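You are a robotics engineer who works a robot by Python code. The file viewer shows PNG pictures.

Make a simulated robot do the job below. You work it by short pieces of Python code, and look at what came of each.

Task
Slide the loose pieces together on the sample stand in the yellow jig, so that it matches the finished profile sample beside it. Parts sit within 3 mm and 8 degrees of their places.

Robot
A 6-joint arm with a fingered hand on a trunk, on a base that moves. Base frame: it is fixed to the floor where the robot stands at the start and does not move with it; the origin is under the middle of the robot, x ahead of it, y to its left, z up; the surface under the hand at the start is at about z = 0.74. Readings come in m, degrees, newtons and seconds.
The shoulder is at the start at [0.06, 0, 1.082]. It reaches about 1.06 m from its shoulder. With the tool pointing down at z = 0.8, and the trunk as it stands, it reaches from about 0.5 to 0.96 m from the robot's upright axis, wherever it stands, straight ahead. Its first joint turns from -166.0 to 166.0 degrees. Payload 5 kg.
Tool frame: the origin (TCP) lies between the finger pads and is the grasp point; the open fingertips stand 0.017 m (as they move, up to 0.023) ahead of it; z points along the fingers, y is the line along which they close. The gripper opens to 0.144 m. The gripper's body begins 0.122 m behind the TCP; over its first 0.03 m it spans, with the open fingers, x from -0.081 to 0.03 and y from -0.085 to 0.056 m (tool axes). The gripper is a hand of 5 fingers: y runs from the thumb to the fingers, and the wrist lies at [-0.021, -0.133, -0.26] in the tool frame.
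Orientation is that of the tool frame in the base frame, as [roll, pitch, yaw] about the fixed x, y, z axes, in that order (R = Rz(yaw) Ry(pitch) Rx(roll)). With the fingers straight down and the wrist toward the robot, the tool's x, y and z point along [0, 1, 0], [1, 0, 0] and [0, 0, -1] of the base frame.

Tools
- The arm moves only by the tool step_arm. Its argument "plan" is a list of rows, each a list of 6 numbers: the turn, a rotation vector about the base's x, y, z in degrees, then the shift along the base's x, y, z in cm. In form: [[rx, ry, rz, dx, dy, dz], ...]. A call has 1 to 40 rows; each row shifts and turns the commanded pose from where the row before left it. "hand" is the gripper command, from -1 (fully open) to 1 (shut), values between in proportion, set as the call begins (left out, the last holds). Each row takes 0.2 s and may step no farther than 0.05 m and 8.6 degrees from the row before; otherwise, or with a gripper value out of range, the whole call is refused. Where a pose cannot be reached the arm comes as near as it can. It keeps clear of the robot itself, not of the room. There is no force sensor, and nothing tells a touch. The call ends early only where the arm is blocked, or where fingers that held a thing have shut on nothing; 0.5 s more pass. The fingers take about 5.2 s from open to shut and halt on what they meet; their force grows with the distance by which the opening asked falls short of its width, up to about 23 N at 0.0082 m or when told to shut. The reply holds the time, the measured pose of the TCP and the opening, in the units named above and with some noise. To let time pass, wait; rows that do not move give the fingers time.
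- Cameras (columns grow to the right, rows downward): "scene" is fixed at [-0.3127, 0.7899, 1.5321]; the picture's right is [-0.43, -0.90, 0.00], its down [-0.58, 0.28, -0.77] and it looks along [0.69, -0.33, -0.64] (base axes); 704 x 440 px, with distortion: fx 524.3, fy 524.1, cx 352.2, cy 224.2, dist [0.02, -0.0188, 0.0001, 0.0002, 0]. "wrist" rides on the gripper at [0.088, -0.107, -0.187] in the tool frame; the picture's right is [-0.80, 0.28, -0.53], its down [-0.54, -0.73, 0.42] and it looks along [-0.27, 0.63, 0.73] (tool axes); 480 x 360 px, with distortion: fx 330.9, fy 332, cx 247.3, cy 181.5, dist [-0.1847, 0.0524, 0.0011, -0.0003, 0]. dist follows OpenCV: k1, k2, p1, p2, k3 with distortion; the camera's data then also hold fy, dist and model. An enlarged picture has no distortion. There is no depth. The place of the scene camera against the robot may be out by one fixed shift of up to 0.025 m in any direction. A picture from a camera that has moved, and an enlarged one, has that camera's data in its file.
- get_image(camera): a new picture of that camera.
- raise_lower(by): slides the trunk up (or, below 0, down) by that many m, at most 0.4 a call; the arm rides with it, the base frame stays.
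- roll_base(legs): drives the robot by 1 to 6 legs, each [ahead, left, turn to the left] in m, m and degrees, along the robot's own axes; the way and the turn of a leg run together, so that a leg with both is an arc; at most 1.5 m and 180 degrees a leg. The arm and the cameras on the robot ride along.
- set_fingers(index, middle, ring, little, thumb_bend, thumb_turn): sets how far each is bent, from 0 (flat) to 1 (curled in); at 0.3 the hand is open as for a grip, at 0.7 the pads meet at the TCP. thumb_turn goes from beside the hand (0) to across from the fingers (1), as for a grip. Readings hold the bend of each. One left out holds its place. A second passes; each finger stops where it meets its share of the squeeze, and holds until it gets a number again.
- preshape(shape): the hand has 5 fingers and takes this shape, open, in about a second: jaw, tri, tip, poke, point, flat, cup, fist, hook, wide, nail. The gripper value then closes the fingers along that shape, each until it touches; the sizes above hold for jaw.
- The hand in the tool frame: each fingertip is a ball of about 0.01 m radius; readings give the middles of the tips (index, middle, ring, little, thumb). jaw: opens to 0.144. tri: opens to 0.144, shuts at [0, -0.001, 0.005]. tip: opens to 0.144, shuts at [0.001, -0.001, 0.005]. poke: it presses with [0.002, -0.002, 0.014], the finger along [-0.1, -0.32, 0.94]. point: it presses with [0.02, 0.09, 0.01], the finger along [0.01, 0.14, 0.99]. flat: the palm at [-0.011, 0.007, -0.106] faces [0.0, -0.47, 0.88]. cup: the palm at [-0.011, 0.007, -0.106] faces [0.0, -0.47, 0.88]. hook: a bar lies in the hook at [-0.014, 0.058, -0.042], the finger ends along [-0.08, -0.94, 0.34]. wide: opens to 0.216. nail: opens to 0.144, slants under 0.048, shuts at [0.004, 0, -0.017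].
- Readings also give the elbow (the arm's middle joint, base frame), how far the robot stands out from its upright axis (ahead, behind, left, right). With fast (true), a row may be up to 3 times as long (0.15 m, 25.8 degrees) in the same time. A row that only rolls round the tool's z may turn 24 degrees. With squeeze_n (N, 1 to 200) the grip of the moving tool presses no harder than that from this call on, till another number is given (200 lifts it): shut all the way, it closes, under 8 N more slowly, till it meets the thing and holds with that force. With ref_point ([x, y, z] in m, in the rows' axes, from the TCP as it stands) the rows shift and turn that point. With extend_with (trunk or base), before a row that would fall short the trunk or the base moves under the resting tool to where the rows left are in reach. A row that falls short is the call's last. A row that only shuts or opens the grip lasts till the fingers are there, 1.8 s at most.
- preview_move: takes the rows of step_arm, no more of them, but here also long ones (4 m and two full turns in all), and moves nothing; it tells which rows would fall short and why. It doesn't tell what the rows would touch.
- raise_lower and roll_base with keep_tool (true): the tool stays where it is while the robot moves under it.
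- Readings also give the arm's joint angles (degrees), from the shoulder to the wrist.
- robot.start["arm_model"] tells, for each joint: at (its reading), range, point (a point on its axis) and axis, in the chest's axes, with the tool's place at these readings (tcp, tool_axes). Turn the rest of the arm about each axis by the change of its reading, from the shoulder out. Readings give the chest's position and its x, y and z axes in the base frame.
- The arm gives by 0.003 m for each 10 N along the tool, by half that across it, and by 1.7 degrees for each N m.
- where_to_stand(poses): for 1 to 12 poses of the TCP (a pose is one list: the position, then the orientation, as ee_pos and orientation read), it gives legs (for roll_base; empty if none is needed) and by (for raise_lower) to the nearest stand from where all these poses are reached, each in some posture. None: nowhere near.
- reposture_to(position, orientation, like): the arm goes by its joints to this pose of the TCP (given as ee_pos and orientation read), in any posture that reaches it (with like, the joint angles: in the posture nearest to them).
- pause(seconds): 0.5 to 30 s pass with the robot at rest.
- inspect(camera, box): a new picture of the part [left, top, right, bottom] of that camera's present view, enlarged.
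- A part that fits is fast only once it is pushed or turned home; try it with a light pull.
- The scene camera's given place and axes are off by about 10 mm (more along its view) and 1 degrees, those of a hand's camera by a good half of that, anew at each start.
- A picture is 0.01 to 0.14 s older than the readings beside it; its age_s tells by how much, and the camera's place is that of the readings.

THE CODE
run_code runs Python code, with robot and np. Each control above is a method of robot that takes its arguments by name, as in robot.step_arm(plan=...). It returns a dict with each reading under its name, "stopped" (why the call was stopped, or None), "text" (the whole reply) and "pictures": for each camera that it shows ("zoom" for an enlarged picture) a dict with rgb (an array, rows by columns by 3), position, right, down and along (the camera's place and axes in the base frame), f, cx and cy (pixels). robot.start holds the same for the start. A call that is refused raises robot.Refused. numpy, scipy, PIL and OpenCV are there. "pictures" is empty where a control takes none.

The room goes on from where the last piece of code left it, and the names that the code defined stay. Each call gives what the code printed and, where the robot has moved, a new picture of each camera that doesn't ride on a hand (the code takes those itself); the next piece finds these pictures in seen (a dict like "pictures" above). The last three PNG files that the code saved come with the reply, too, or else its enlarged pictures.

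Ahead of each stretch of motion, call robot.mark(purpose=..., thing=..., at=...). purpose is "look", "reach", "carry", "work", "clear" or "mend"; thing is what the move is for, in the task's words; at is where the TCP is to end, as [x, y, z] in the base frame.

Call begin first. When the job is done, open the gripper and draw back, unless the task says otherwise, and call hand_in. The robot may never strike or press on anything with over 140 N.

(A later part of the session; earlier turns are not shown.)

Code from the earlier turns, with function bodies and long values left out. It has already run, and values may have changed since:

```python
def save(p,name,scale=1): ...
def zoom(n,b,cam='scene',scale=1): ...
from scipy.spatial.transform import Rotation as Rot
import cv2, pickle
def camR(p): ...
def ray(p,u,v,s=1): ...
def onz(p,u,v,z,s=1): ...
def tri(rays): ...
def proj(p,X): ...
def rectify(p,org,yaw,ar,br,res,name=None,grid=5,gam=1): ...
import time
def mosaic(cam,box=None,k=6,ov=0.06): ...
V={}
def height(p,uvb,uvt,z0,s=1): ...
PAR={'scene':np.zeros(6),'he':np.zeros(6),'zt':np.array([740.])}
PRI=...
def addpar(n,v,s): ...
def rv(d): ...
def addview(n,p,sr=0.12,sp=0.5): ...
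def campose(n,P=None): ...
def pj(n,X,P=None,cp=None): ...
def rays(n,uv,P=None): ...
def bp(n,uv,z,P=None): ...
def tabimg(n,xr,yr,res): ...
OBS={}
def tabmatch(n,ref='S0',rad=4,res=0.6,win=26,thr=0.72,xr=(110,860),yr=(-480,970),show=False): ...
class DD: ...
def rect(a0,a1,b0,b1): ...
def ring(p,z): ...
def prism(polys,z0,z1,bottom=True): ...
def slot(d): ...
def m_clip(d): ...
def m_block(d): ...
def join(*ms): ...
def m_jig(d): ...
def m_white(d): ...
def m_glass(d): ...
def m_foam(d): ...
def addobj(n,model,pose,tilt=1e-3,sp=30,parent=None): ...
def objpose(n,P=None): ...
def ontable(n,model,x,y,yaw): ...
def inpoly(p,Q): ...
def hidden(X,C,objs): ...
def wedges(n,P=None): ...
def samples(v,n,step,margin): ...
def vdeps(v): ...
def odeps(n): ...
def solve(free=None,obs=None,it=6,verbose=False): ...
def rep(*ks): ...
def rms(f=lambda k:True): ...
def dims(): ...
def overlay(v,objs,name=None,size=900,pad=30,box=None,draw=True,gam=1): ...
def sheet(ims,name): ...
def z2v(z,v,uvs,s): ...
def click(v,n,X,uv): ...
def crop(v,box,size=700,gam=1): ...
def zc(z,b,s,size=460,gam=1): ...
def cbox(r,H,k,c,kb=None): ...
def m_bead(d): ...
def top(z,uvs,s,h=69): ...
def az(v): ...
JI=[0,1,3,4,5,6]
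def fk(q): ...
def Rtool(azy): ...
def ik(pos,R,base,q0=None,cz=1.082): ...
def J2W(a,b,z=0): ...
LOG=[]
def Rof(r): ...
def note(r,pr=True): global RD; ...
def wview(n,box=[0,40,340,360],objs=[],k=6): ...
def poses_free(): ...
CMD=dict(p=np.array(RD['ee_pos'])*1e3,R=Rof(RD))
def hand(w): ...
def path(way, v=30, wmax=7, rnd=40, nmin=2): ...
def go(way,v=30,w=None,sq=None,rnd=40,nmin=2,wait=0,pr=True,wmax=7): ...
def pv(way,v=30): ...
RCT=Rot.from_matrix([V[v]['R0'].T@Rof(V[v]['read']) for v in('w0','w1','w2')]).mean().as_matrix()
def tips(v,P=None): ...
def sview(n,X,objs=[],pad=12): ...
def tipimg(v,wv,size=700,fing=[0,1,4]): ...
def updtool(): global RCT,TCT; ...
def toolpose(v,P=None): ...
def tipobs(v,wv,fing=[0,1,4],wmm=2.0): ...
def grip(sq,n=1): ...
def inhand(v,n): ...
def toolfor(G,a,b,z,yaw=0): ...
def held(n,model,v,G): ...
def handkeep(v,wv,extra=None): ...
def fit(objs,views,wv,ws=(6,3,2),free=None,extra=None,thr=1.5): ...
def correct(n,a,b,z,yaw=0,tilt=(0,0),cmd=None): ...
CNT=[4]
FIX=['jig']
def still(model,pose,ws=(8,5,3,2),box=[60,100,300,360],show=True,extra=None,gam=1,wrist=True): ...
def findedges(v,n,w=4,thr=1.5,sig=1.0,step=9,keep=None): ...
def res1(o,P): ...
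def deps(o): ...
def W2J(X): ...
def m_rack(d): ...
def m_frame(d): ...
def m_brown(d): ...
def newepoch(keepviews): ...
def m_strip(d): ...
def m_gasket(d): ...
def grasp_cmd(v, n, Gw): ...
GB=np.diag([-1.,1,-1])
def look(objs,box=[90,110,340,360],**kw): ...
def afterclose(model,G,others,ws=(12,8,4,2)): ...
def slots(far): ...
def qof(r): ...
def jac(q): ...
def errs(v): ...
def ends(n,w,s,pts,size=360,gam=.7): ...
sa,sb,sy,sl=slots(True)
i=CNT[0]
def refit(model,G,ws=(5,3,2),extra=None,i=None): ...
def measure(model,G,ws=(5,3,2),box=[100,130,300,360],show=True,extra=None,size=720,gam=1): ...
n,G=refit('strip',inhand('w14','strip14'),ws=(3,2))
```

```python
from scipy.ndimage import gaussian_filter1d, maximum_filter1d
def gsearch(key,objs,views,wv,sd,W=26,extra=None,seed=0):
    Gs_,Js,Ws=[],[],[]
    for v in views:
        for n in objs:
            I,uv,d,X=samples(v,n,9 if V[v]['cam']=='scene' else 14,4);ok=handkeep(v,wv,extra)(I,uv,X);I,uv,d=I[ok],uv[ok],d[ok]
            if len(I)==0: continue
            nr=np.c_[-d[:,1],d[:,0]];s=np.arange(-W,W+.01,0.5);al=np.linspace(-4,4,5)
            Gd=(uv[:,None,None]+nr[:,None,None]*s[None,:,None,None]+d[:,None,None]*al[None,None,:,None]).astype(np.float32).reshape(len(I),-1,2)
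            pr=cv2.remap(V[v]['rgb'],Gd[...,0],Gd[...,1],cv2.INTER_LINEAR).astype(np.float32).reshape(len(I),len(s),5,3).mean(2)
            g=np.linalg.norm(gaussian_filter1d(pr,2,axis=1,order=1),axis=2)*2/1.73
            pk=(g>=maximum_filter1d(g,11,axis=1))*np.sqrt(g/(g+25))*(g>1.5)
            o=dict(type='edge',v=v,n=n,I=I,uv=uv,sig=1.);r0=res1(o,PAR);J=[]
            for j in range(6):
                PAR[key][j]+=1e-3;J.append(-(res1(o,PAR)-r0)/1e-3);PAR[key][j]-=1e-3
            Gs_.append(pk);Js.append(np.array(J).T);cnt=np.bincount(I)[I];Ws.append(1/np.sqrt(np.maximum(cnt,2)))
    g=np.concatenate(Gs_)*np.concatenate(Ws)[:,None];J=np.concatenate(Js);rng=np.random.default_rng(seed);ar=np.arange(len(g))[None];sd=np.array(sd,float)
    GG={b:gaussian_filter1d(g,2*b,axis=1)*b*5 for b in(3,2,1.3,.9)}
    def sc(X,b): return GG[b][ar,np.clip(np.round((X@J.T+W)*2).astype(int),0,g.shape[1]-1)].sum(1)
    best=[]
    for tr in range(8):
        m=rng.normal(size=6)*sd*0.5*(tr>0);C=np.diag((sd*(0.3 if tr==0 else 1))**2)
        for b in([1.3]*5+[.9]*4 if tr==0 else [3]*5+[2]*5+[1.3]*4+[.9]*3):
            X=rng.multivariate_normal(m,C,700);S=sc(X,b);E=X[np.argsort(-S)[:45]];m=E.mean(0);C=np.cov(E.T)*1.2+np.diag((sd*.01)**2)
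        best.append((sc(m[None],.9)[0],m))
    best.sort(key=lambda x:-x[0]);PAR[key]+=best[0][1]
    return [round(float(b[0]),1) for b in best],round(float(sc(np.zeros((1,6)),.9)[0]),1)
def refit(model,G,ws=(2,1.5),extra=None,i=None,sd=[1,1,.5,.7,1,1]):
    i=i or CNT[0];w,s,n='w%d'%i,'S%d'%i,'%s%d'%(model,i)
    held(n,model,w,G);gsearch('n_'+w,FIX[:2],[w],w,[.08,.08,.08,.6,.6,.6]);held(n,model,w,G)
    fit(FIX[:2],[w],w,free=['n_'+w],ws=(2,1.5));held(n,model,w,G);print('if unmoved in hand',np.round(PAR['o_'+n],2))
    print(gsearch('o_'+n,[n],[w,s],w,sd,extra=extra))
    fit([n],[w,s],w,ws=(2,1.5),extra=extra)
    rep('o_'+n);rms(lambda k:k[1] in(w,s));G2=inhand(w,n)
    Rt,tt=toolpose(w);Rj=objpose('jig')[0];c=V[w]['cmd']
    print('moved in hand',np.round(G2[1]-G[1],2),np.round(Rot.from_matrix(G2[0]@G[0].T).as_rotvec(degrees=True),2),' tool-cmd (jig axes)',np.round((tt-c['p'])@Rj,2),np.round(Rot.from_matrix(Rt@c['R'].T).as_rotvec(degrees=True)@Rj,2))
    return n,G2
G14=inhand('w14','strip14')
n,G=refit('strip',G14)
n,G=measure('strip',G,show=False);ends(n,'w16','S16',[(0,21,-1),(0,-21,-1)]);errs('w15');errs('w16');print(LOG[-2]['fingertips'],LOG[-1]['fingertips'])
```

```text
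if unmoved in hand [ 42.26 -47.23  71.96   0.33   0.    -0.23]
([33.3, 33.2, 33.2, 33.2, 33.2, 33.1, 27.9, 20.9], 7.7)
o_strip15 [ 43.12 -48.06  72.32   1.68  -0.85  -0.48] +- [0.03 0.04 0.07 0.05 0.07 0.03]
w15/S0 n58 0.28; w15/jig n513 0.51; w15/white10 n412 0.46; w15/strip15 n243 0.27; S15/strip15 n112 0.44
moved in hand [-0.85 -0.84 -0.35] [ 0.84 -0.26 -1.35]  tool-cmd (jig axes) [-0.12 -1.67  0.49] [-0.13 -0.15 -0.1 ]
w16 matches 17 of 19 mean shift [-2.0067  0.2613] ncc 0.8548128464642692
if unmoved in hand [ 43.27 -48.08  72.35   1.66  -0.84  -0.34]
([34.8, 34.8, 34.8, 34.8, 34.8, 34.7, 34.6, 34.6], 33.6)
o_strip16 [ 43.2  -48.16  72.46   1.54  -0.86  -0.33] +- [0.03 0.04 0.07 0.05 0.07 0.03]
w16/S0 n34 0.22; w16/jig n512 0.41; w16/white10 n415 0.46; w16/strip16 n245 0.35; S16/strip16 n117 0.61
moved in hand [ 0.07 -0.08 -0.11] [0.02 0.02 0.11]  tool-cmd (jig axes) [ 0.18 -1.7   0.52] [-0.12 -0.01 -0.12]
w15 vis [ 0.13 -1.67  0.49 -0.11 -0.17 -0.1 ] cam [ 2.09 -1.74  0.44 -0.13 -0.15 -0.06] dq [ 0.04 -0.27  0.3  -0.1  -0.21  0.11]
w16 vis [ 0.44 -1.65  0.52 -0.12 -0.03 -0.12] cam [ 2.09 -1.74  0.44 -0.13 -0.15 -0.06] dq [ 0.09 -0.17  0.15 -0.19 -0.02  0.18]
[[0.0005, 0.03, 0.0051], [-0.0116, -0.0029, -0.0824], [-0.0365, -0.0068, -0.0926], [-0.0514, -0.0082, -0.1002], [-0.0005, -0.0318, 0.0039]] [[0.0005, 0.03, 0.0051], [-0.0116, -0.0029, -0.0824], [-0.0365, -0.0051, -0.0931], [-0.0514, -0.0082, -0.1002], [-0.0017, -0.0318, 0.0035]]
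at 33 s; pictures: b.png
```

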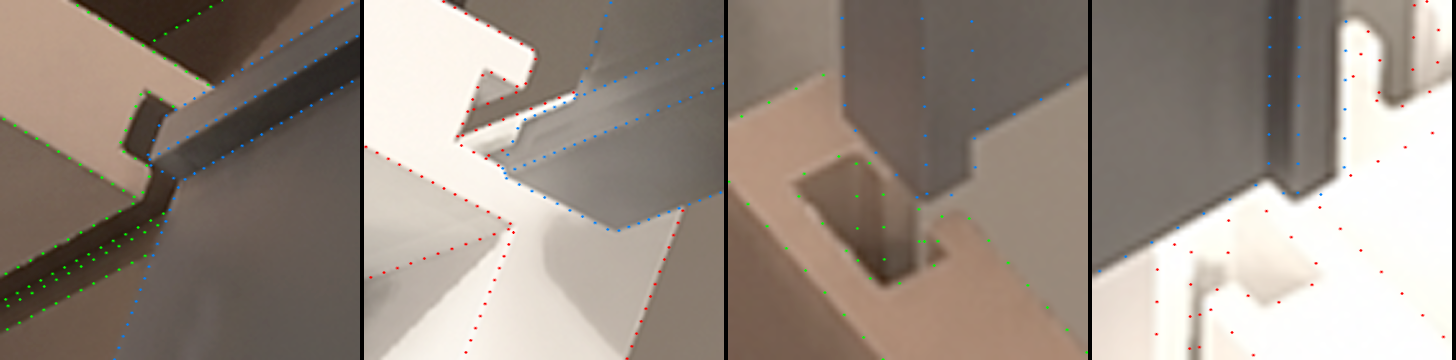

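```python
for k in list(OBS):
    if k[1] in('w15','S15'): OBS.pop(k)
def step(n,G,model,a,b,z,yaw,pts,tilt=None,v=3,pre=None,**kw):
    tl=PAR['o_'+n][4:] if tilt is None else tilt
    way=([correct(n,a,b,pre,yaw,tl)] if pre else [])+[correct(n,a,b,z,yaw,tl)]
    go(way,v=v,rnd=1);print(np.array(RD['fingertips'])[[0,4]].ravel()*1e3)
    time.sleep(0.6)
    n,G=measure(model,G,show=False,**kw);i=CNT[0];ends(n,'w%d'%i,'S%d'%i,pts);return n,G
SP=[(0,21,-1),(0,-21,-1)]
n,G=step(n,G,'strip',sa,sb,71.0,sy,SP)
```

```text
t 33.4 pos [256.5 499.  886.2] ori [-179.7, 0.0, -171.7] w 0.0416 q [-40.5, 31.6, 0.0, 95.1, 35.5, 49.6, -104.7] cz 1.0809 stop None
  rows 2 read-cmd [ 1.06 -2.85  0.59] [-0.41  0.17  0.07]
[  0.5  30.    5.1  -0.4 -32.    3.8]
w17 matches 18 of 19 mean shift [-0.4262  0.9645] ncc 0.8867147200637393
if unmoved in hand [ 42.92 -45.23  70.72   0.57  -0.96  -0.19]
([32.4, 32.3, 32.2, 32.2, 32.2, 32.2, 32.2, 29.6], 12.1)
o_strip17 [ 42.2  -45.11  70.63  -0.61  -0.81   0.02] +- [0.03 0.05 0.07 0.06 0.07 0.04]
w17/S0 n36 0.20; w17/jig n514 0.41; w17/white10 n420 0.39; w17/strip17 n232 0.38; S17/strip17 n119 0.61
moved in hand [0.73 0.11 0.09] [-0.14  0.21  1.18]  tool-cmd (jig axes) [ 0.21 -0.96  0.24] [-0.23  0.13  0.12]
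at 33 s; pictures: scene, b.png
```

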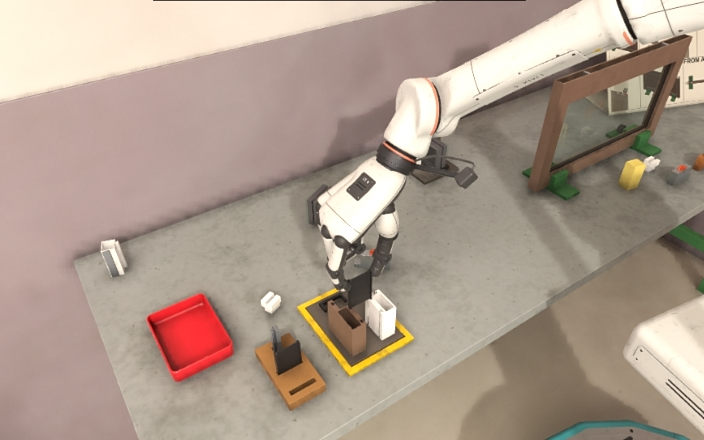

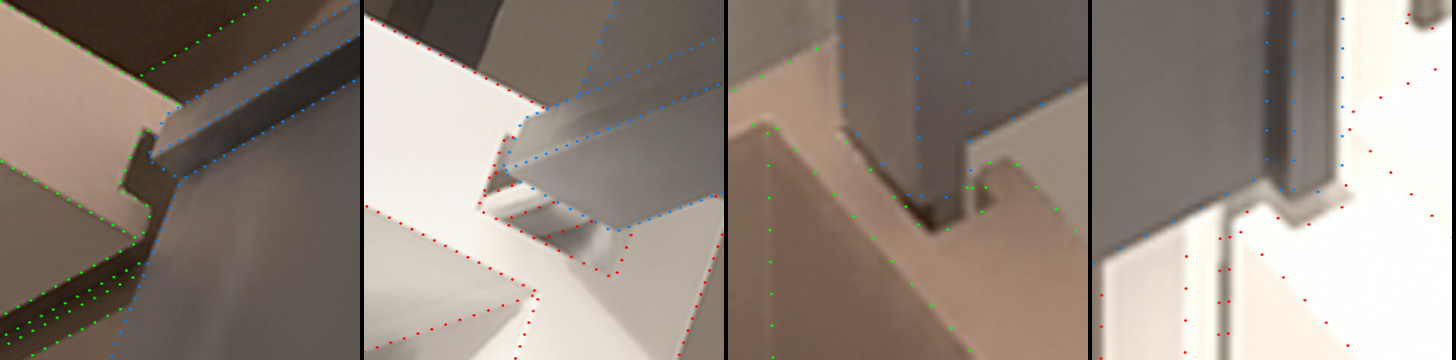

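```python
robot.mark(purpose='work',thing='first black strip',at=list((CMD['p']-[0,0,50])/1e3))
n,G=step(n,G,'strip',42.7,-45.75,66,-0.4,SP,pre=70.2,v=2)
```

```text
t 34.3 pos [256.4 500.6 881.4] ori [-179.7, 0.0, -171.7] w 0.0416 q [-40.4, 32.2, 0.0, 95.2, 36.1, 49.2, -105.3] cz 1.0809 stop None
  rows 4 read-cmd [ 0.38 -0.69  0.42] [-0.41  0.17 -0.14]
[ -0.2  28.6   5.9  -0.4 -32.    3.8]
w18 matches 15 of 16 mean shift [ 1.0194 -0.3978] ncc 0.8421565532684326
if unmoved in hand [ 42.93 -45.45  65.31  -0.62  -0.8   -0.01]
([32.5, 32.5, 32.5, 32.5, 32.5, 32.1, 32.0, 31.8], 28.1)
o_strip18 [ 42.7  -45.75  65.3   -0.81  -1.04   0.12] +- [0.04 0.05 0.07 0.06 0.08 0.04]
w18/S0 n30 0.18; w18/jig n517 0.42; w18/white10 n420 0.37; w18/strip18 n224 0.37; S18/strip18 n111 0.59
moved in hand [ 0.23 -0.3   0.01] [0.24 0.13 0.19]  tool-cmd (jig axes) [ 0.43 -0.68 -0.45] [-0.22  0.1  -0.09]
at 34 s; pictures: scene, b.png
```

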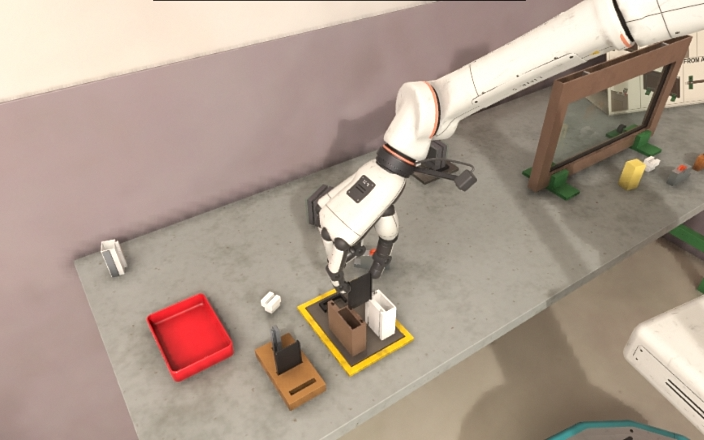

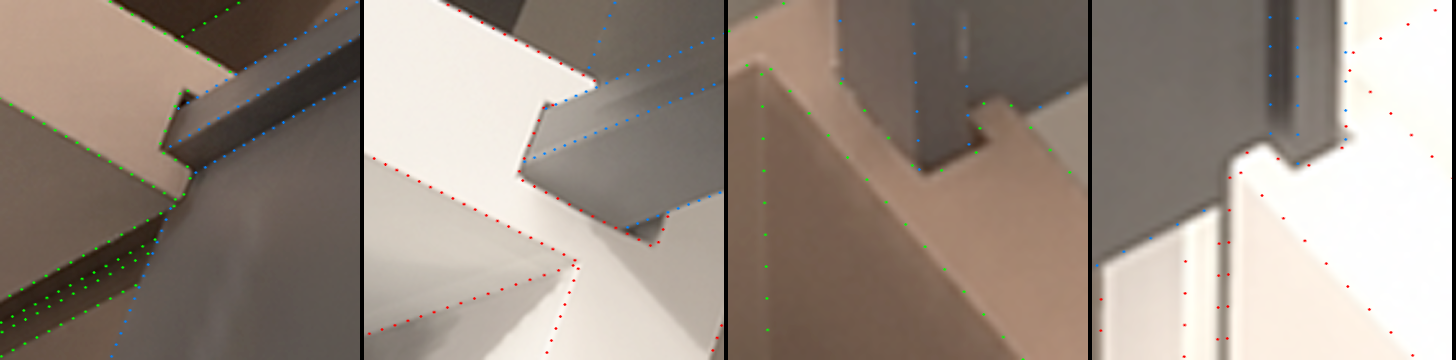

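```python
go([correct(n,sa,sb,24.5,0.0,(-0.3,0))],v=8)
time.sleep(0.6)
n,G=measure('strip',G,gam=.7);print(W2J(tips('w%d'%CNT[0])))
```

```text
t 36.2 pos [256.5 499.4 839.4] ori [179.3, 0.2, -170.8] w 0.0403 q [-39.9, 36.0, 0.0, 96.0, 42.3, 47.0, -112.4] cz 1.0809 stop None
  rows 8 read-cmd [ 0.2  -0.96 -0.81] [-0.15  0.13 -0.04]
w19 matches 8 of 8 mean shift [-1.0371  1.6172] ncc 0.8527015000581741
if unmoved in hand [ 42.3  -45.49  24.66   0.2   -0.01   0.09]
([19.7, 19.7, 19.7, 19.6, 19.6, 19.6, 19.6, 18.4], 4.0)
o_strip19 [ 42.72 -45.49  24.58   1.42   0.27   0.23] +- [0.07 0.17 0.1  0.1  0.17 0.05]
w19/S0 n16 0.13; w19/jig n485 0.53; w19/white10 n401 0.27; w19/strip19 n121 0.36; S19/strip19 n51 0.31
moved in hand [-0.42 -0.01  0.09] [-0.29  0.16 -1.22]  tool-cmd (jig axes) [-0.17 -0.64 -0.29] [0.07 0.19 0.11]
[[ 42.3018 -15.7379  85.4477]
 [ 53.849  -48.4775 173.2764]
 [ 78.7452 -50.5413 184.0124]
 [ 93.6628 -53.5703 191.1059]
 [ 44.949  -77.2324  86.3906]]
at 36 s; pictures: scene, a.png
```

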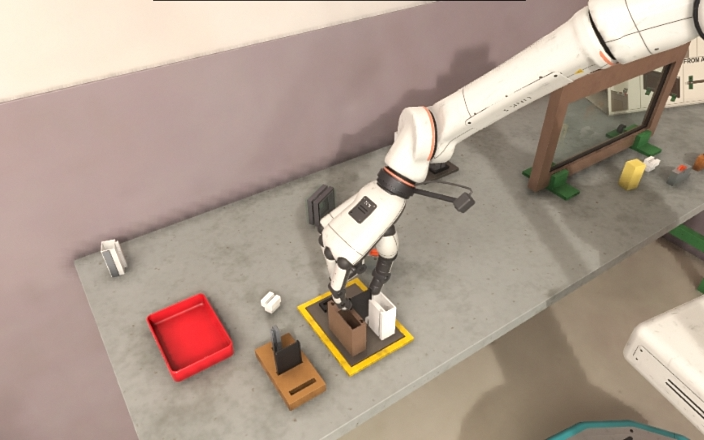

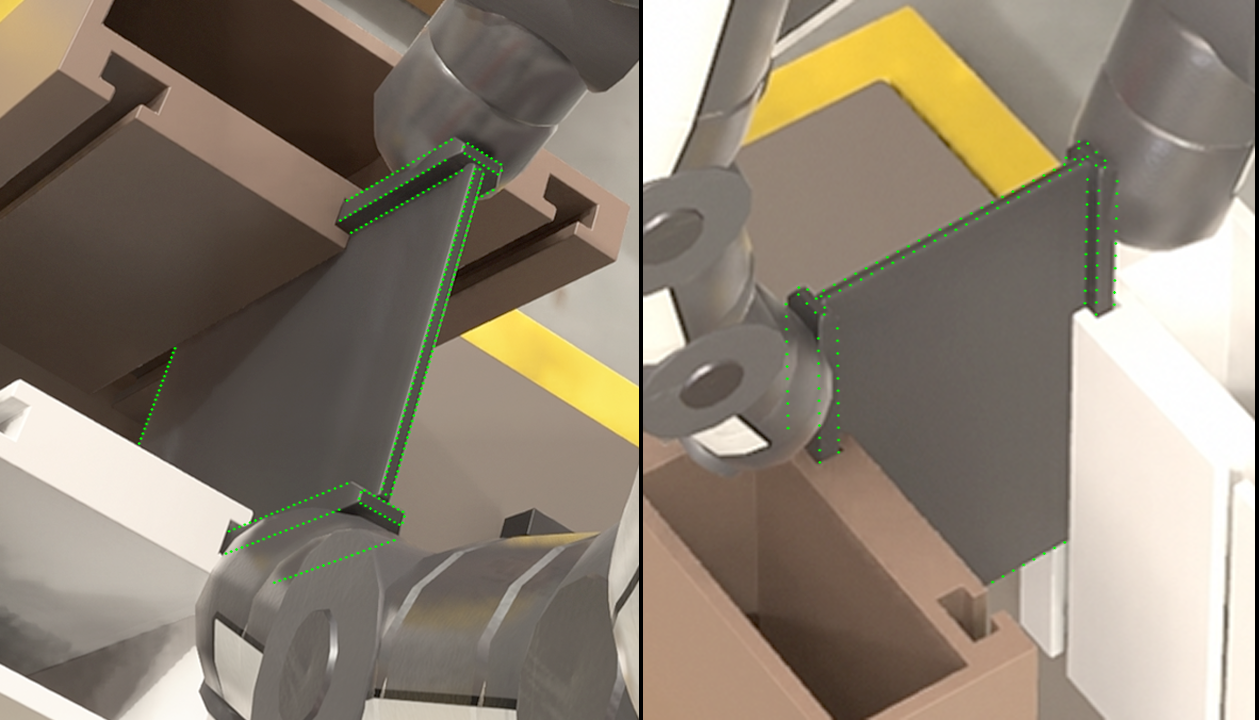

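```python
robot.mark(purpose='clear',thing='first black strip',at=list((CMD['p']-[0,0,2])/1e3))
go([(CMD['p']-[0,0,2],CMD['R'])],v=3,w=60,wait=2);time.sleep(0.6)
def jigzoom(name='a',scale=1.5): zoom(name,[315,278,415,358],scale=scale)
jigzoom();print(RD['fingertips'])
```

```text
t 37.5 pos [256.9 498.5 838. ] ori [179.2, 0.2, -170.8] w 0.0585 q [-39.8, 36.2, 0.0, 95.9, 42.4, 47.0, -112.7] cz 1.0809 stop None
  rows 2 read-cmd [ 0.6  -1.86 -0.21] [-0.05  0.15 -0.04]
a {'f': 2898.9, 'cx': 281.2, 'cy': -297.6} (442, 704, 3)
[[0.0002, 0.0403, 0.0059], [-0.012, -0.0051, -0.0713], [-0.0349, -0.011, -0.0829], [-0.0512, -0.011, -0.0918], [0.0005, -0.0408, 0.0036]]
at 37 s; pictures: scene, a.png
```

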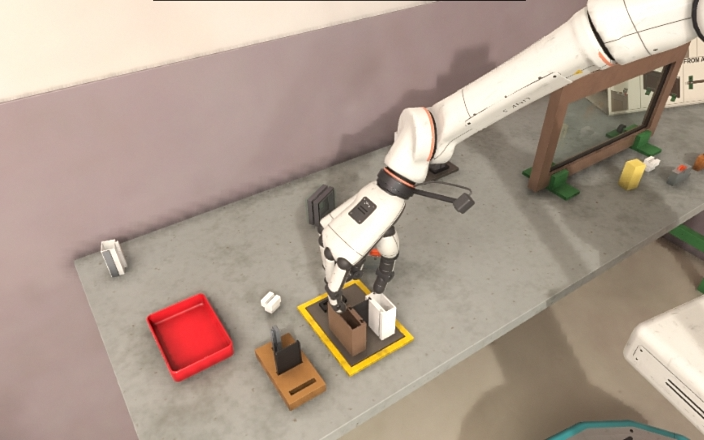

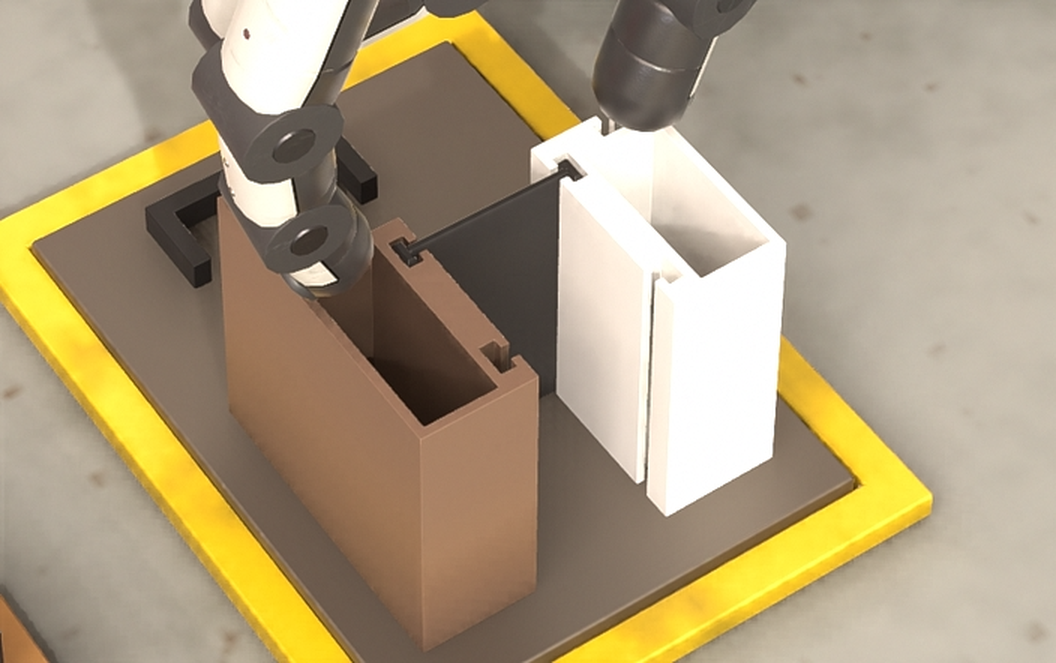

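```python
q=PAR['o_s2_0'];q[2]=PAR['o_s1_0'][2];PRI['o_s2_0'][0][2]=q[2];PRI['o_s2_0'][1][2]=.05;q[:2]=PAR['o_s1_0'][:2]+[44.6,6.7]
q=PAR['o_gask0'];dv=objpose('gask0')[1]+[0,0,60]-campose('S0')[1];q[:3]+=dv/dv[2]*(PAR['o_s1_0'][2]-q[2]);PRI['o_gask0'][0][2]=q[2];PRI['o_gask0'][1][2]=.05
OBS.pop(('edge','S11','s2_0'),None)
for w_ in(2.5,2,1.5):
    findedges('S0','s2_0',w_);findedges('S0','gask0',w_);solve(['o_s2_0','o_gask0'])
rep('o_s1_0','o_s2_0','o_gask0')
Gs=(GB,np.array([0.0,-0.9,66.3]))
pg,Rg=grasp_cmd('w12','s2_0',Gs);print(pg)
robot.mark(purpose='reach',thing='second black strip',at=list(pg/1e3))
go([(CMD['p']+[0,0,16],CMD['R']),(np.r_[pg[:2],854],Rg),(pg,Rg)],v=24,rnd=20)
w=look(['s2_0','gask0','rack']);print(gsearch('n_'+w,['s2_0'],[w],w,[.03,.03,.03,.4,.4,.3]));fit(['s2_0'],[w],w,free=['n_'+w],ws=(2,1.5));rep('n_'+w);print(inhand(w,'s2_0'),RD['fingertips'])
overlay(w,['s2_0'],'a.png',size=600,pad=170)
```

```text
o_s1_0 [182.72 638.18   4.05   8.65  -0.01  -0.01] +- [0.28 0.28 0.13 0.06 0.04 0.04]
o_s2_0 [227.28 644.92   4.05   8.68   0.    -0.  ] +- [0.1  0.06 0.05 0.26 0.05 0.05]
o_gask0 [270.95 656.89   4.05   9.17  -0.     0.  ] +- [0.25 0.08 0.05 0.78 0.05 0.05]
[226.6245 645.5878 810.4734]
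t 40.2 pos [228.5 644.1 809.7] ori [-179.7, -0.2, -171.5] w 0.0594 q [-51.7, 50.6, 0.0, 74.3, 34.8, 43.6, -91.3] cz 1.0809 stop None
  rows 11 read-cmd [ 1.88 -1.49 -0.77] [-0.36  0.39  0.14]
w20 matches 55 of 55 mean shift [ 0.4158 -1.2081] ncc 0.9059387109496376
([21.9, 21.9, 21.9, 21.8, 21.8, 21.8, 21.7, 21.6], 18.1)
n_w20 [-0.    0.02  0.04 -0.32  0.6  -0.15] +- [0.02 0.03 0.02 0.04 0.06 0.11]
(array([[-1.    ,  0.0033,  0.0022],
       [ 0.0033,  1.    , -0.0057],
       [-0.0022, -0.0057, -1.    ]]), array([ 0.8085,  0.5581, 66.1968])) [[0.0002, 0.0403, 0.0059], [-0.0128, -0.0053, -0.0668], [-0.035, -0.0098, -0.0775], [-0.0505, -0.011, -0.0877], [0.0001, -0.0417, 0.0035]]
at 40 s; pictures: scene, a.png
```

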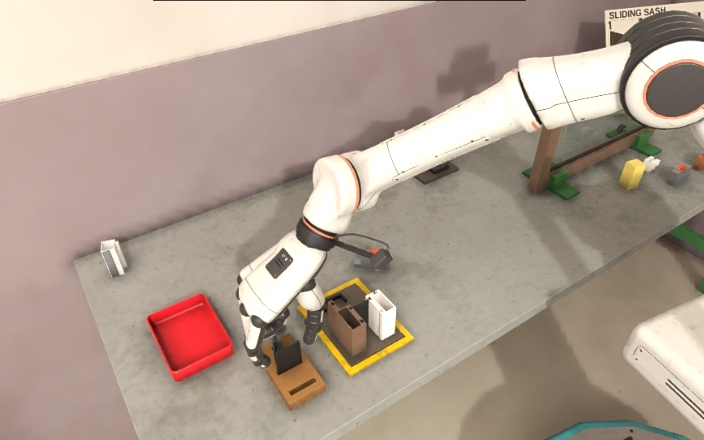

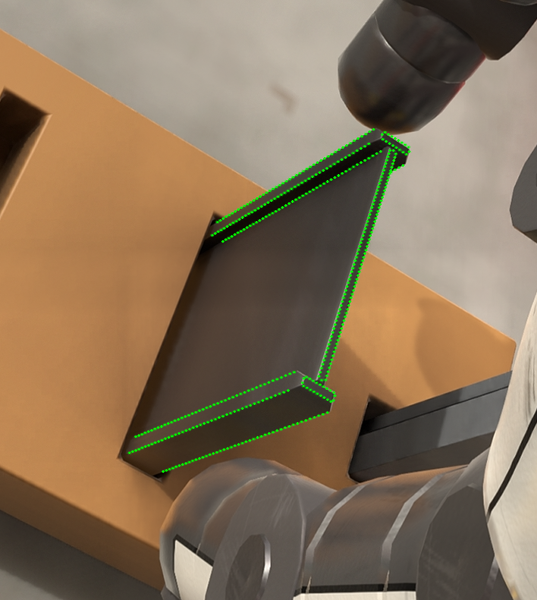

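```python
def closeat(p,R,sq):
    go([(p,R)],v=3,w=0,sq=sq,wait=3);print(np.array(RD['fingertips'])[[0,1,4]].ravel()*1e3);time.sleep(.6)
closeat(CMD['p']+CMD['R']@[0.7,1.6,0],CMD['R'],6)
def afterclose(model,G,others,sd=[1,1,.5,.7,.7,.7],extra=None):
    w=look(others);n=model+w[1:];held(n,model,w,G);s='S'+w[1:]
    sview(s,np.r_[wedges(n).reshape(-1,3),tips(w)[[0,4]]],objs=others+[n],pad=8)
    print(gsearch('o_'+n,[n],[w,s],w,sd,extra=extra));fit([n],[w,s],w,ws=(2,1.5),extra=extra);G2=inhand(w,n);rep('o_'+n);rms(lambda k:k[1] in(w,s))
    print('in hand',np.round(G2[1],2),'moved',np.round(G2[1]-G[1],2),np.round(Rot.from_matrix(G2[0]@G[0].T).as_rotvec(degrees=True),2))
    sheet([overlay(w,[n],size=600,pad=130,gam=.7),overlay(s,[n],size=600,pad=70,gam=.7)],'a.png');return w,n,G2
w,n,G=afterclose('strip',Gs,['rack','gask0'])
```

```text
t 42.3 pos [227.2 646.6 810.7] ori [-179.7, -0.1, -171.5] w 0.0401 q [-51.9, 50.6, 0.0, 74.4, 34.8, 43.4, -91.1] cz 1.0809 stop None
  rows 2 read-cmd [ 1.5  -0.47  0.23] [-0.35  0.29  0.14]
[ -0.2  30.5   5.8 -12.5  -5.5 -82.   -0.2 -31.4   3.2]
w21 matches 52 of 53 mean shift [1.2004 0.5231] ncc 0.9040726262789506
([27.3, 27.2, 27.2, 27.2, 27.2, 27.2, 27.2, 27.2], 16.2)
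o_strip21 [ 34.95 104.48  -4.89  -0.43  -0.14   0.17] +- [0.08 0.1  0.11 0.07 0.14 0.1 ]
w21/S0 n104 0.14; w21/strip21 n175 0.28; S21/strip21 n87 0.33
in hand [-0.18 -0.26 66.78] moved [-0.18  0.64  0.48] [-0.15  0.12  0.22]
at 42 s; pictures: scene, a.png
```

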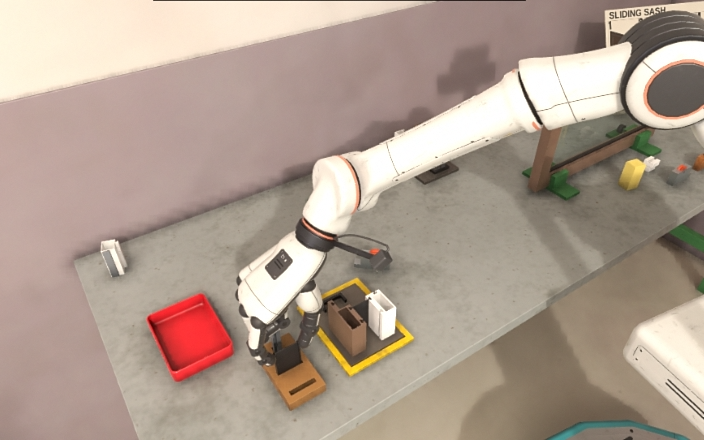

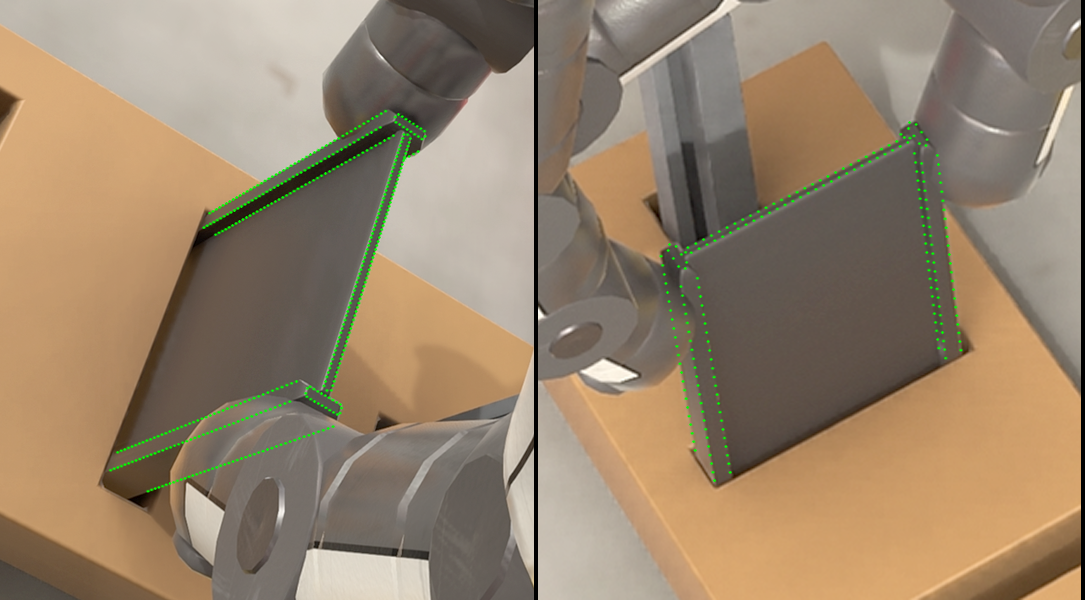

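```python
def refix(i=None):
    i=i or CNT[0];w,s='w%d'%i,'S%d'%i;old=[PAR['o_'+n].copy() for n in FIX[:2]]
    for k in list(OBS):
        if k[0]=='edge' and k[1] not in(w,s) and 'o_jig' in odeps(k[2]): OBS.pop(k)
    PRI['o_jig']=(PAR['o_jig'].copy(),np.array([1,1,.005,1,1e-3,1e-3]))
    fit(FIX[:2],[s],w,ws=(4,2.5),free=['o_jig','o_white10']) if not any(k[1]==w and k[0]=='edge' for k in OBS) else None
    return old
def refit(model,G,ws=(2,1.5),extra=None,i=None,sd=[1,1,.5,.7,1,1]):
    i=i or CNT[0];w,s,n='w%d'%i,'S%d'%i,'%s%d'%(model,i)
    old=refix(i)
    held(n,model,w,G);gsearch('n_'+w,FIX[:2],[w],w,[.08,.08,.08,.6,.6,.6]);held(n,model,w,G)
    fit(FIX[:2],[w,s],w,free=['n_'+w,'o_jig','o_white10'],ws=(2,1.5));held(n,model,w,G)
    print('stand moved',np.round(PAR['o_jig']-old[0],2)[[0,1,3]],'white',np.round(PAR['o_white10'],2)[[0,1,3]])
    print('if unmoved in hand',np.round(PAR['o_'+n],2))
    print(gsearch('o_'+n,[n],[w,s],w,sd,extra=extra))
    fit([n],[w,s],w,ws=(2,1.5),extra=extra)
    rep('o_'+n);rms(lambda k:k[1] in(w,s));G2=inhand(w,n)
    Rt,tt=toolpose(w);Rj=objpose('jig')[0];c=V[w]['cmd']
    print('moved in hand',np.round(G2[1]-G[1],2),np.round(Rot.from_matrix(G2[0]@G[0].T).as_rotvec(degrees=True),2),' tool-cmd (jig axes)',np.round((tt-c['p'])@Rj,2),np.round(Rot.from_matrix(Rt@c['R'].T).as_rotvec(degrees=True)@Rj,2))
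    return n,G2
addobj('stripF','strip',[43,-45.8,0,0],parent='jig',tilt=1,sp=2);FIX.append('stripF')
sa,sb,sy,sl=slots(False);print(sa,sb,sy,sl)
pt,Rt=toolfor(G,sa-0.6,sb+1.2,73.3,sy)
robot.mark(purpose='carry',thing='second black strip',at=list(toolfor(G,sa,sb,22,sy)[0]/1e3))
p0=CMD['p'].copy()
go([(p0+[0,0,94],CMD['R']),(np.r_[pt[:2],p0[2]+94],Rt),(pt,Rt)],v=20,rnd=45);time.sleep(.6)
n,G=measure('strip',G,show=False);i=CNT[0];ends(n,'w%d'%i,'S%d'%i,SP);print(slots(False),np.array(RD['fingertips'])[[0,4]].ravel()*1e3)
```

```text
9.024641422370113 -45.99303823435752 0.26947488154937105 42.40997409392489
t 45.7 pos [221.8 493.5 890.7] ori [-179.7, -0.1, -171.1] w 0.0396 q [-42.1, 27.5, 0.0, 101.0, 37.4, 47.7, -105.1] cz 1.0809 stop None
  rows 15 read-cmd [-0.47 -1.11  1.59] [-0.18  0.2  -0.24]
w22 matches 33 of 33 mean shift [1.3292 0.1149] ncc 0.8911761804060503
stand moved [-0.    0.01 -0.01] white [ 26.26 -77.45   0.35]
if unmoved in hand [  8.01 -46.07  74.31   0.06  -0.13   0.23]
([33.7, 33.6, 33.5, 33.5, 33.4, 33.4, 33.2, 33.2], 25.2)
o_strip22 [  8.17 -46.3   73.94   0.09  -0.39   0.26] +- [0.03 0.05 0.07 0.05 0.07 0.03]
w22/S0 n66 0.09; S22/jig n233 0.21; S22/white10 n133 0.42; w22/jig n411 0.43; w22/white10 n345 0.51; w22/strip22 n233 0.38; S22/strip22 n117 0.67
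moved in hand [-0.16 -0.23  0.38] [ 0.26  0.03 -0.03]  tool-cmd (jig axes) [-0.15 -1.12  1.01] [-0.13  0.23 -0.22]
(np.float64(9.067096756616376), np.float64(-45.94603002925564), np.float64(0.3850400599037158), np.float64(42.31644415309536)) [ -0.2  30.5   5.8  -0.2 -31.4   3.2]
at 46 s; pictures: scene, b.png
```

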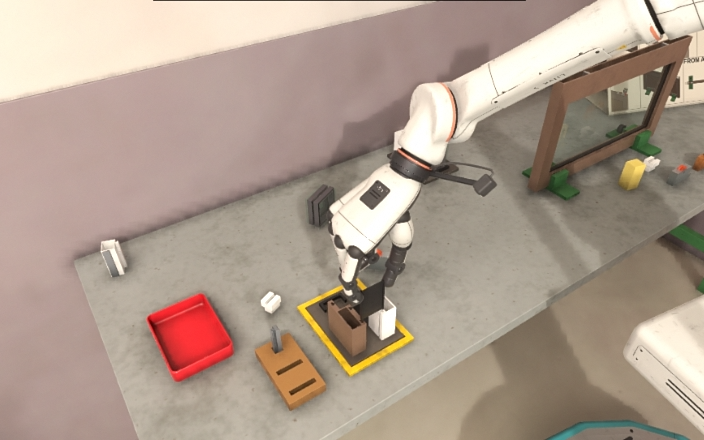

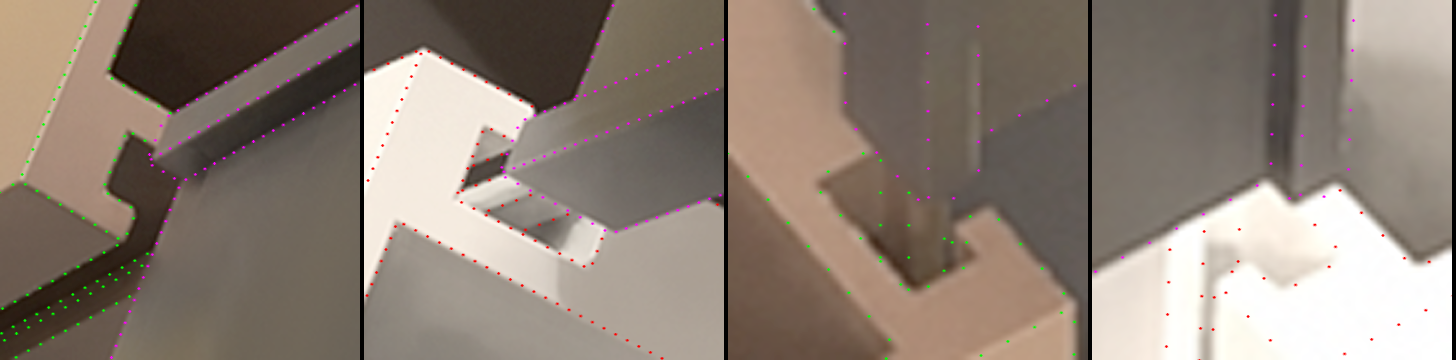

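```python
sa,sb,sy,sl=slots(False)
n,G=step(n,G,'strip',sa-0.3,sb,71.0,0.09,SP)
```

```text
t 46.3 pos [223.  492.  886.8] ori [-179.7, -0.2, -171.1] w 0.0396 q [-42.1, 27.9, 0.0, 101.0, 37.6, 47.5, -105.3] cz 1.0809 stop None
  rows 2 read-cmd [ 0.19 -3.05  0.63] [-0.19  0.3  -0.24]
[ -0.2  30.5   5.8  -0.2 -31.4   3.2]
w23 matches 30 of 31 mean shift [-0.1743 -0.9228] ncc 0.8744932293891907
stand moved [ 0.02  0.01 -0.  ] white [ 26.26 -77.45   0.35]
if unmoved in hand [  8.71 -46.52  70.78   0.09  -0.47   0.3 ]
([33.4, 33.4, 33.4, 33.4, 33.4, 33.4, 33.4, 33.0], 31.9)
o_strip23 [  8.75 -46.48  70.75   0.11  -0.45   0.28] +- [0.03 0.05 0.07 0.05 0.07 0.03]
w23/S0 n60 0.11; S23/jig n232 0.20; S23/white10 n131 0.38; w23/jig n420 0.45; w23/white10 n338 0.47; w23/strip23 n232 0.37; S23/strip23 n119 0.68
moved in hand [-0.04  0.04  0.02] [-0.02 -0.02 -0.02]  tool-cmd (jig axes) [-0.14 -1.59  0.79] [-0.21  0.27 -0.22]
at 46 s; pictures: scene, b.png
```

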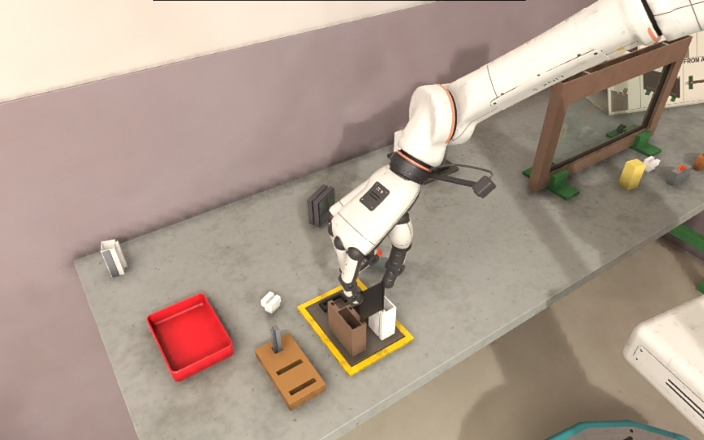

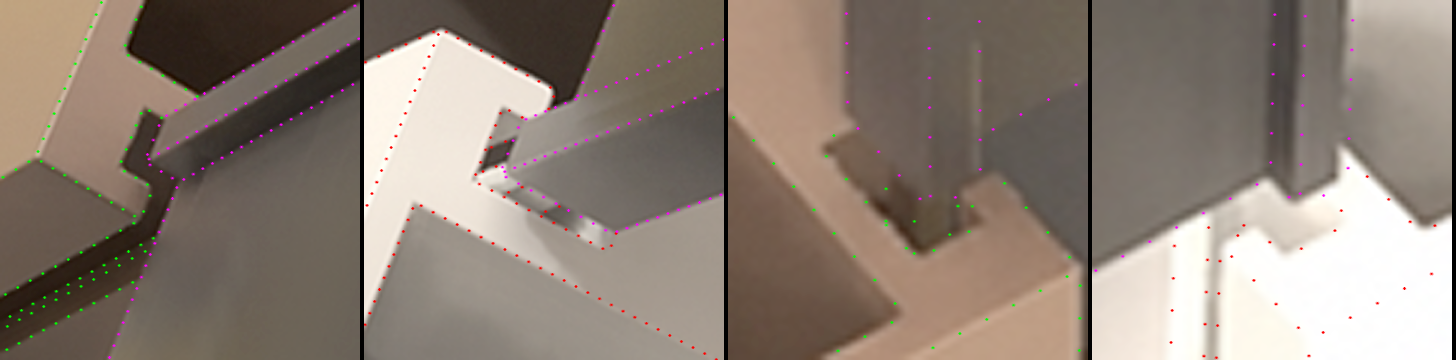

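```python
robot.mark(purpose='work',thing='second black strip',at=list((CMD['p']-[0,0,48])/1e3))
G0=G
n,G=step(n,G,'strip',8.8,-46.15,65,0.11,SP,pre=70.3,v=2.5)
q=PAR['o_'+n]
if q[2]<66.3 and abs(q[4:]).max()<2:
    go([correct(n,sa,sb,22.5,0.2,(-0.2,0))],v=9);time.sleep(.5)
    jigzoom(scale=1.2)
```

```text
t 47.4 pos [221.5 493.5 880.9] ori [-179.6, -0.1, -171.3] w 0.0396 q [-42.3, 28.3, 0.0, 101.2, 38.4, 46.9, -105.8] cz 1.0809 stop None
  rows 4 read-cmd [-1.31 -1.89  0.48] [-0.28  0.18 -0.44]
[ -0.2  30.5   5.8  -0.2 -31.4   3.2]
w24 matches 30 of 30 mean shift [-0.0169 -0.0578] ncc 0.8955501476923625
stand moved [-0.03 -0.02  0.02] white [ 26.26 -77.45   0.36]
if unmoved in hand [  7.67 -45.57  65.     0.08  -0.43   0.25]
([30.4, 30.4, 30.4, 30.4, 30.4, 30.3, 30.1, 30.0], 17.2)
o_strip24 [  8.4  -45.9   65.03   0.14  -0.74  -0.42] +- [0.03 0.05 0.07 0.05 0.08 0.03]
w24/S0 n60 0.12; S24/jig n226 0.20; S24/white10 n122 0.34; w24/jig n405 0.41; w24/white10 n327 0.50; w24/strip24 n222 0.32; S24/strip24 n108 0.66
moved in hand [-0.74 -0.33 -0.03] [ 0.31 -0.67 -0.06]  tool-cmd (jig axes) [-1.33 -1.05  0.79] [-0.19  0.24 -0.23]
t 49.4 pos [223.6 492.5 838.9] ori [179.8, -0.4, -171.1] w 0.0413 q [-41.8, 32.7, 0.0, 101.7, 44.8, 44.1, -112.1] cz 1.0809 stop None
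  rows 8 read-cmd [-0.44 -2.4   1.  ] [-0.2   0.08 -0.29]
a {'f': 2898.9, 'cx': 281.2, 'cy': -297.6} (442, 704, 3)
at 49 s; pictures: scene, b.png, a.png
```

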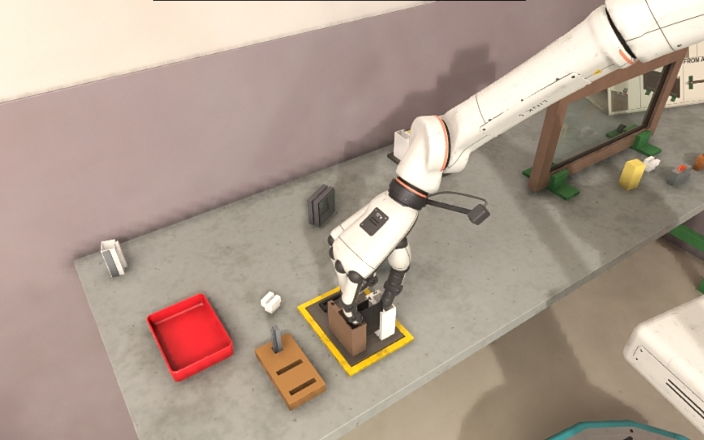

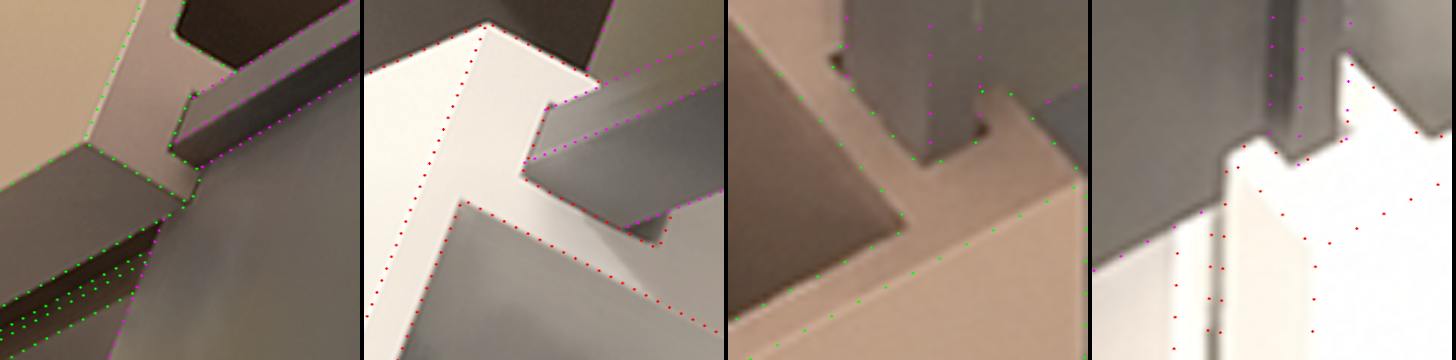

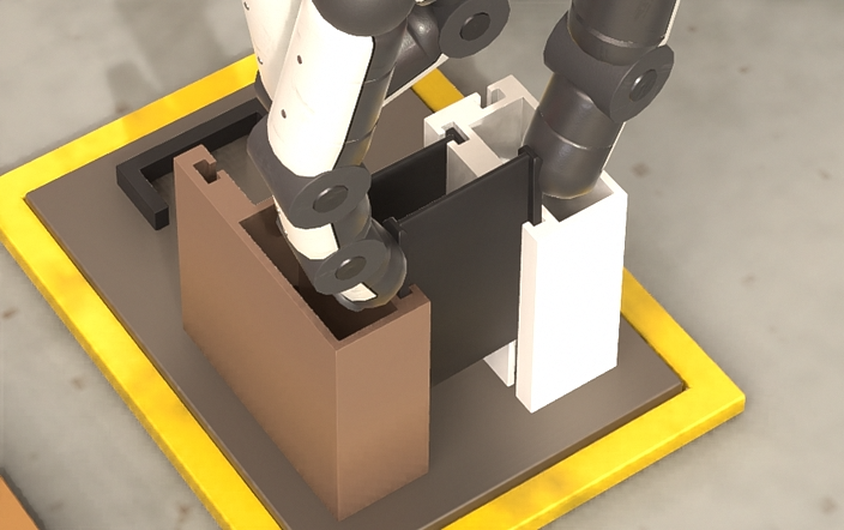

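```python
robot.mark(purpose='clear',thing='second black strip',at=list((CMD['p']-[0,0,1])/1e3))
go([(CMD['p']-[0,0,1],CMD['R'])],v=3,w=54,wait=1);time.sleep(0.6)
jigzoom('b',1.0)
Gk=(GB,np.array([0.0,4.5,66.0]))
PAR['o_gask0'][3]=8.7
pg,Rg=grasp_cmd('w21','gask0',Gk);print(pg)
```

```text
t 51.1 pos [223.5 494.1 837.8] ori [179.8, -0.4, -171.1] w 0.0535 q [-41.8, 32.9, 0.0, 101.6, 44.9, 44.1, -112.3] cz 1.0809 stop None
  rows 2 read-cmd [-0.54 -0.8   0.9 ] [-0.2   0.08 -0.29]
b {'f': 2898.9, 'cx': 281.2, 'cy': -297.6} (442, 704, 3)
[271.1096 653.1431 809.6305]
at 51 s; pictures: scene, b.png
```

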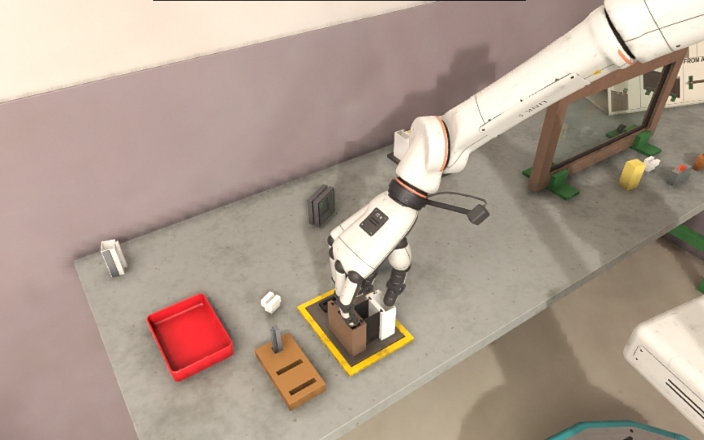

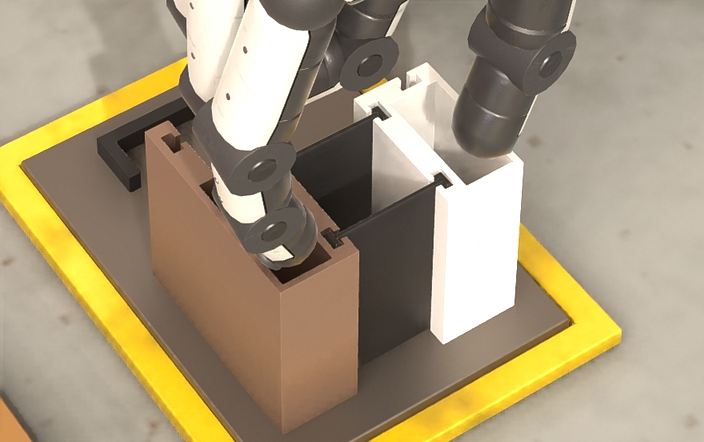

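```python
addobj('stripN','strip',[9,-45.9,0,0],parent='jig',tilt=1,sp=2);FIX.append('stripN')
pg=pg+Rg@[0.7,0.5,0]
robot.mark(purpose='reach',thing='grey gasket',at=list(pg/1e3))
go([(CMD['p']+[0,0,16],CMD['R']),(np.r_[pg[:2],854],Rg),(pg,Rg)],v=24,rnd=20,w=28);time.sleep(.5)
w=look(['gask0','rack']);s='S'+w[1:];sview(s,np.r_[wedges('gask0').reshape(-1,3),tips(w)[[0,4]]],objs=['rack'],pad=8)
print(gsearch('o_gask0',['gask0'],[w,s],w,[.5,.5,.2,1,.1,.1]));fit(['gask0'],[w,s],w,free=['n_'+w,'o_gask0','d_ga_a','d_ga_b0','d_ga_b1'],ws=(2.5,2,1.5));rep('n_'+w,'o_gask0','d_ga_a','d_ga_b0','d_ga_b1');print(inhand(w,'gask0'),RD['fingertips'])
sheet([overlay(w,['gask0'],size=700,pad=130),overlay(s,['gask0'],size=600,pad=70)],'a.png')
```

```text
t 54.0 pos [268.4 651.9 811.1] ori [179.8, 0.0, -171.4] w 0.0292 q [-49.3, 55.8, 0.0, 64.9, 30.9, 48.6, -91.1] cz 1.0809 stop None
  rows 12 read-cmd [-1.94 -1.63  1.47] [-0.13  0.27 -0.01]
w25 matches 77 of 79 mean shift [0.1656 1.9213] ncc 0.8766860915468885
([27.8, 27.4, 27.4, 27.4, 27.4, 27.3, 27.3, 27.3], 24.0)
n_w25 [ 0.03  0.06 -0.15 -0.18  1.13  0.71] +- [0.02 0.04 0.02 0.08 0.1  0.16]
o_gask0 [270.93 656.89   4.05   8.67  -0.01   0.02] +- [0.09 0.04 0.05 0.21 0.04 0.04]
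d_ga_a [13.81] +- [0.07]
d_ga_b0 [4.63] +- [0.04]
d_ga_b1 [11.9] +- [0.04]
(array([[-1.    ,  0.0002, -0.0014],
       [ 0.0002,  1.    ,  0.0032],
       [ 0.0014,  0.0032, -1.    ]]), array([-1.9   ,  3.6883, 66.1788])) [[0.003, 0.0235, 0.0048], [-0.0139, -0.0046, -0.0661], [-0.0344, -0.0096, -0.0774], [-0.0505, -0.011, -0.0877], [0.0004, -0.0252, 0.0035]]
at 54 s; pictures: scene, a.png
```

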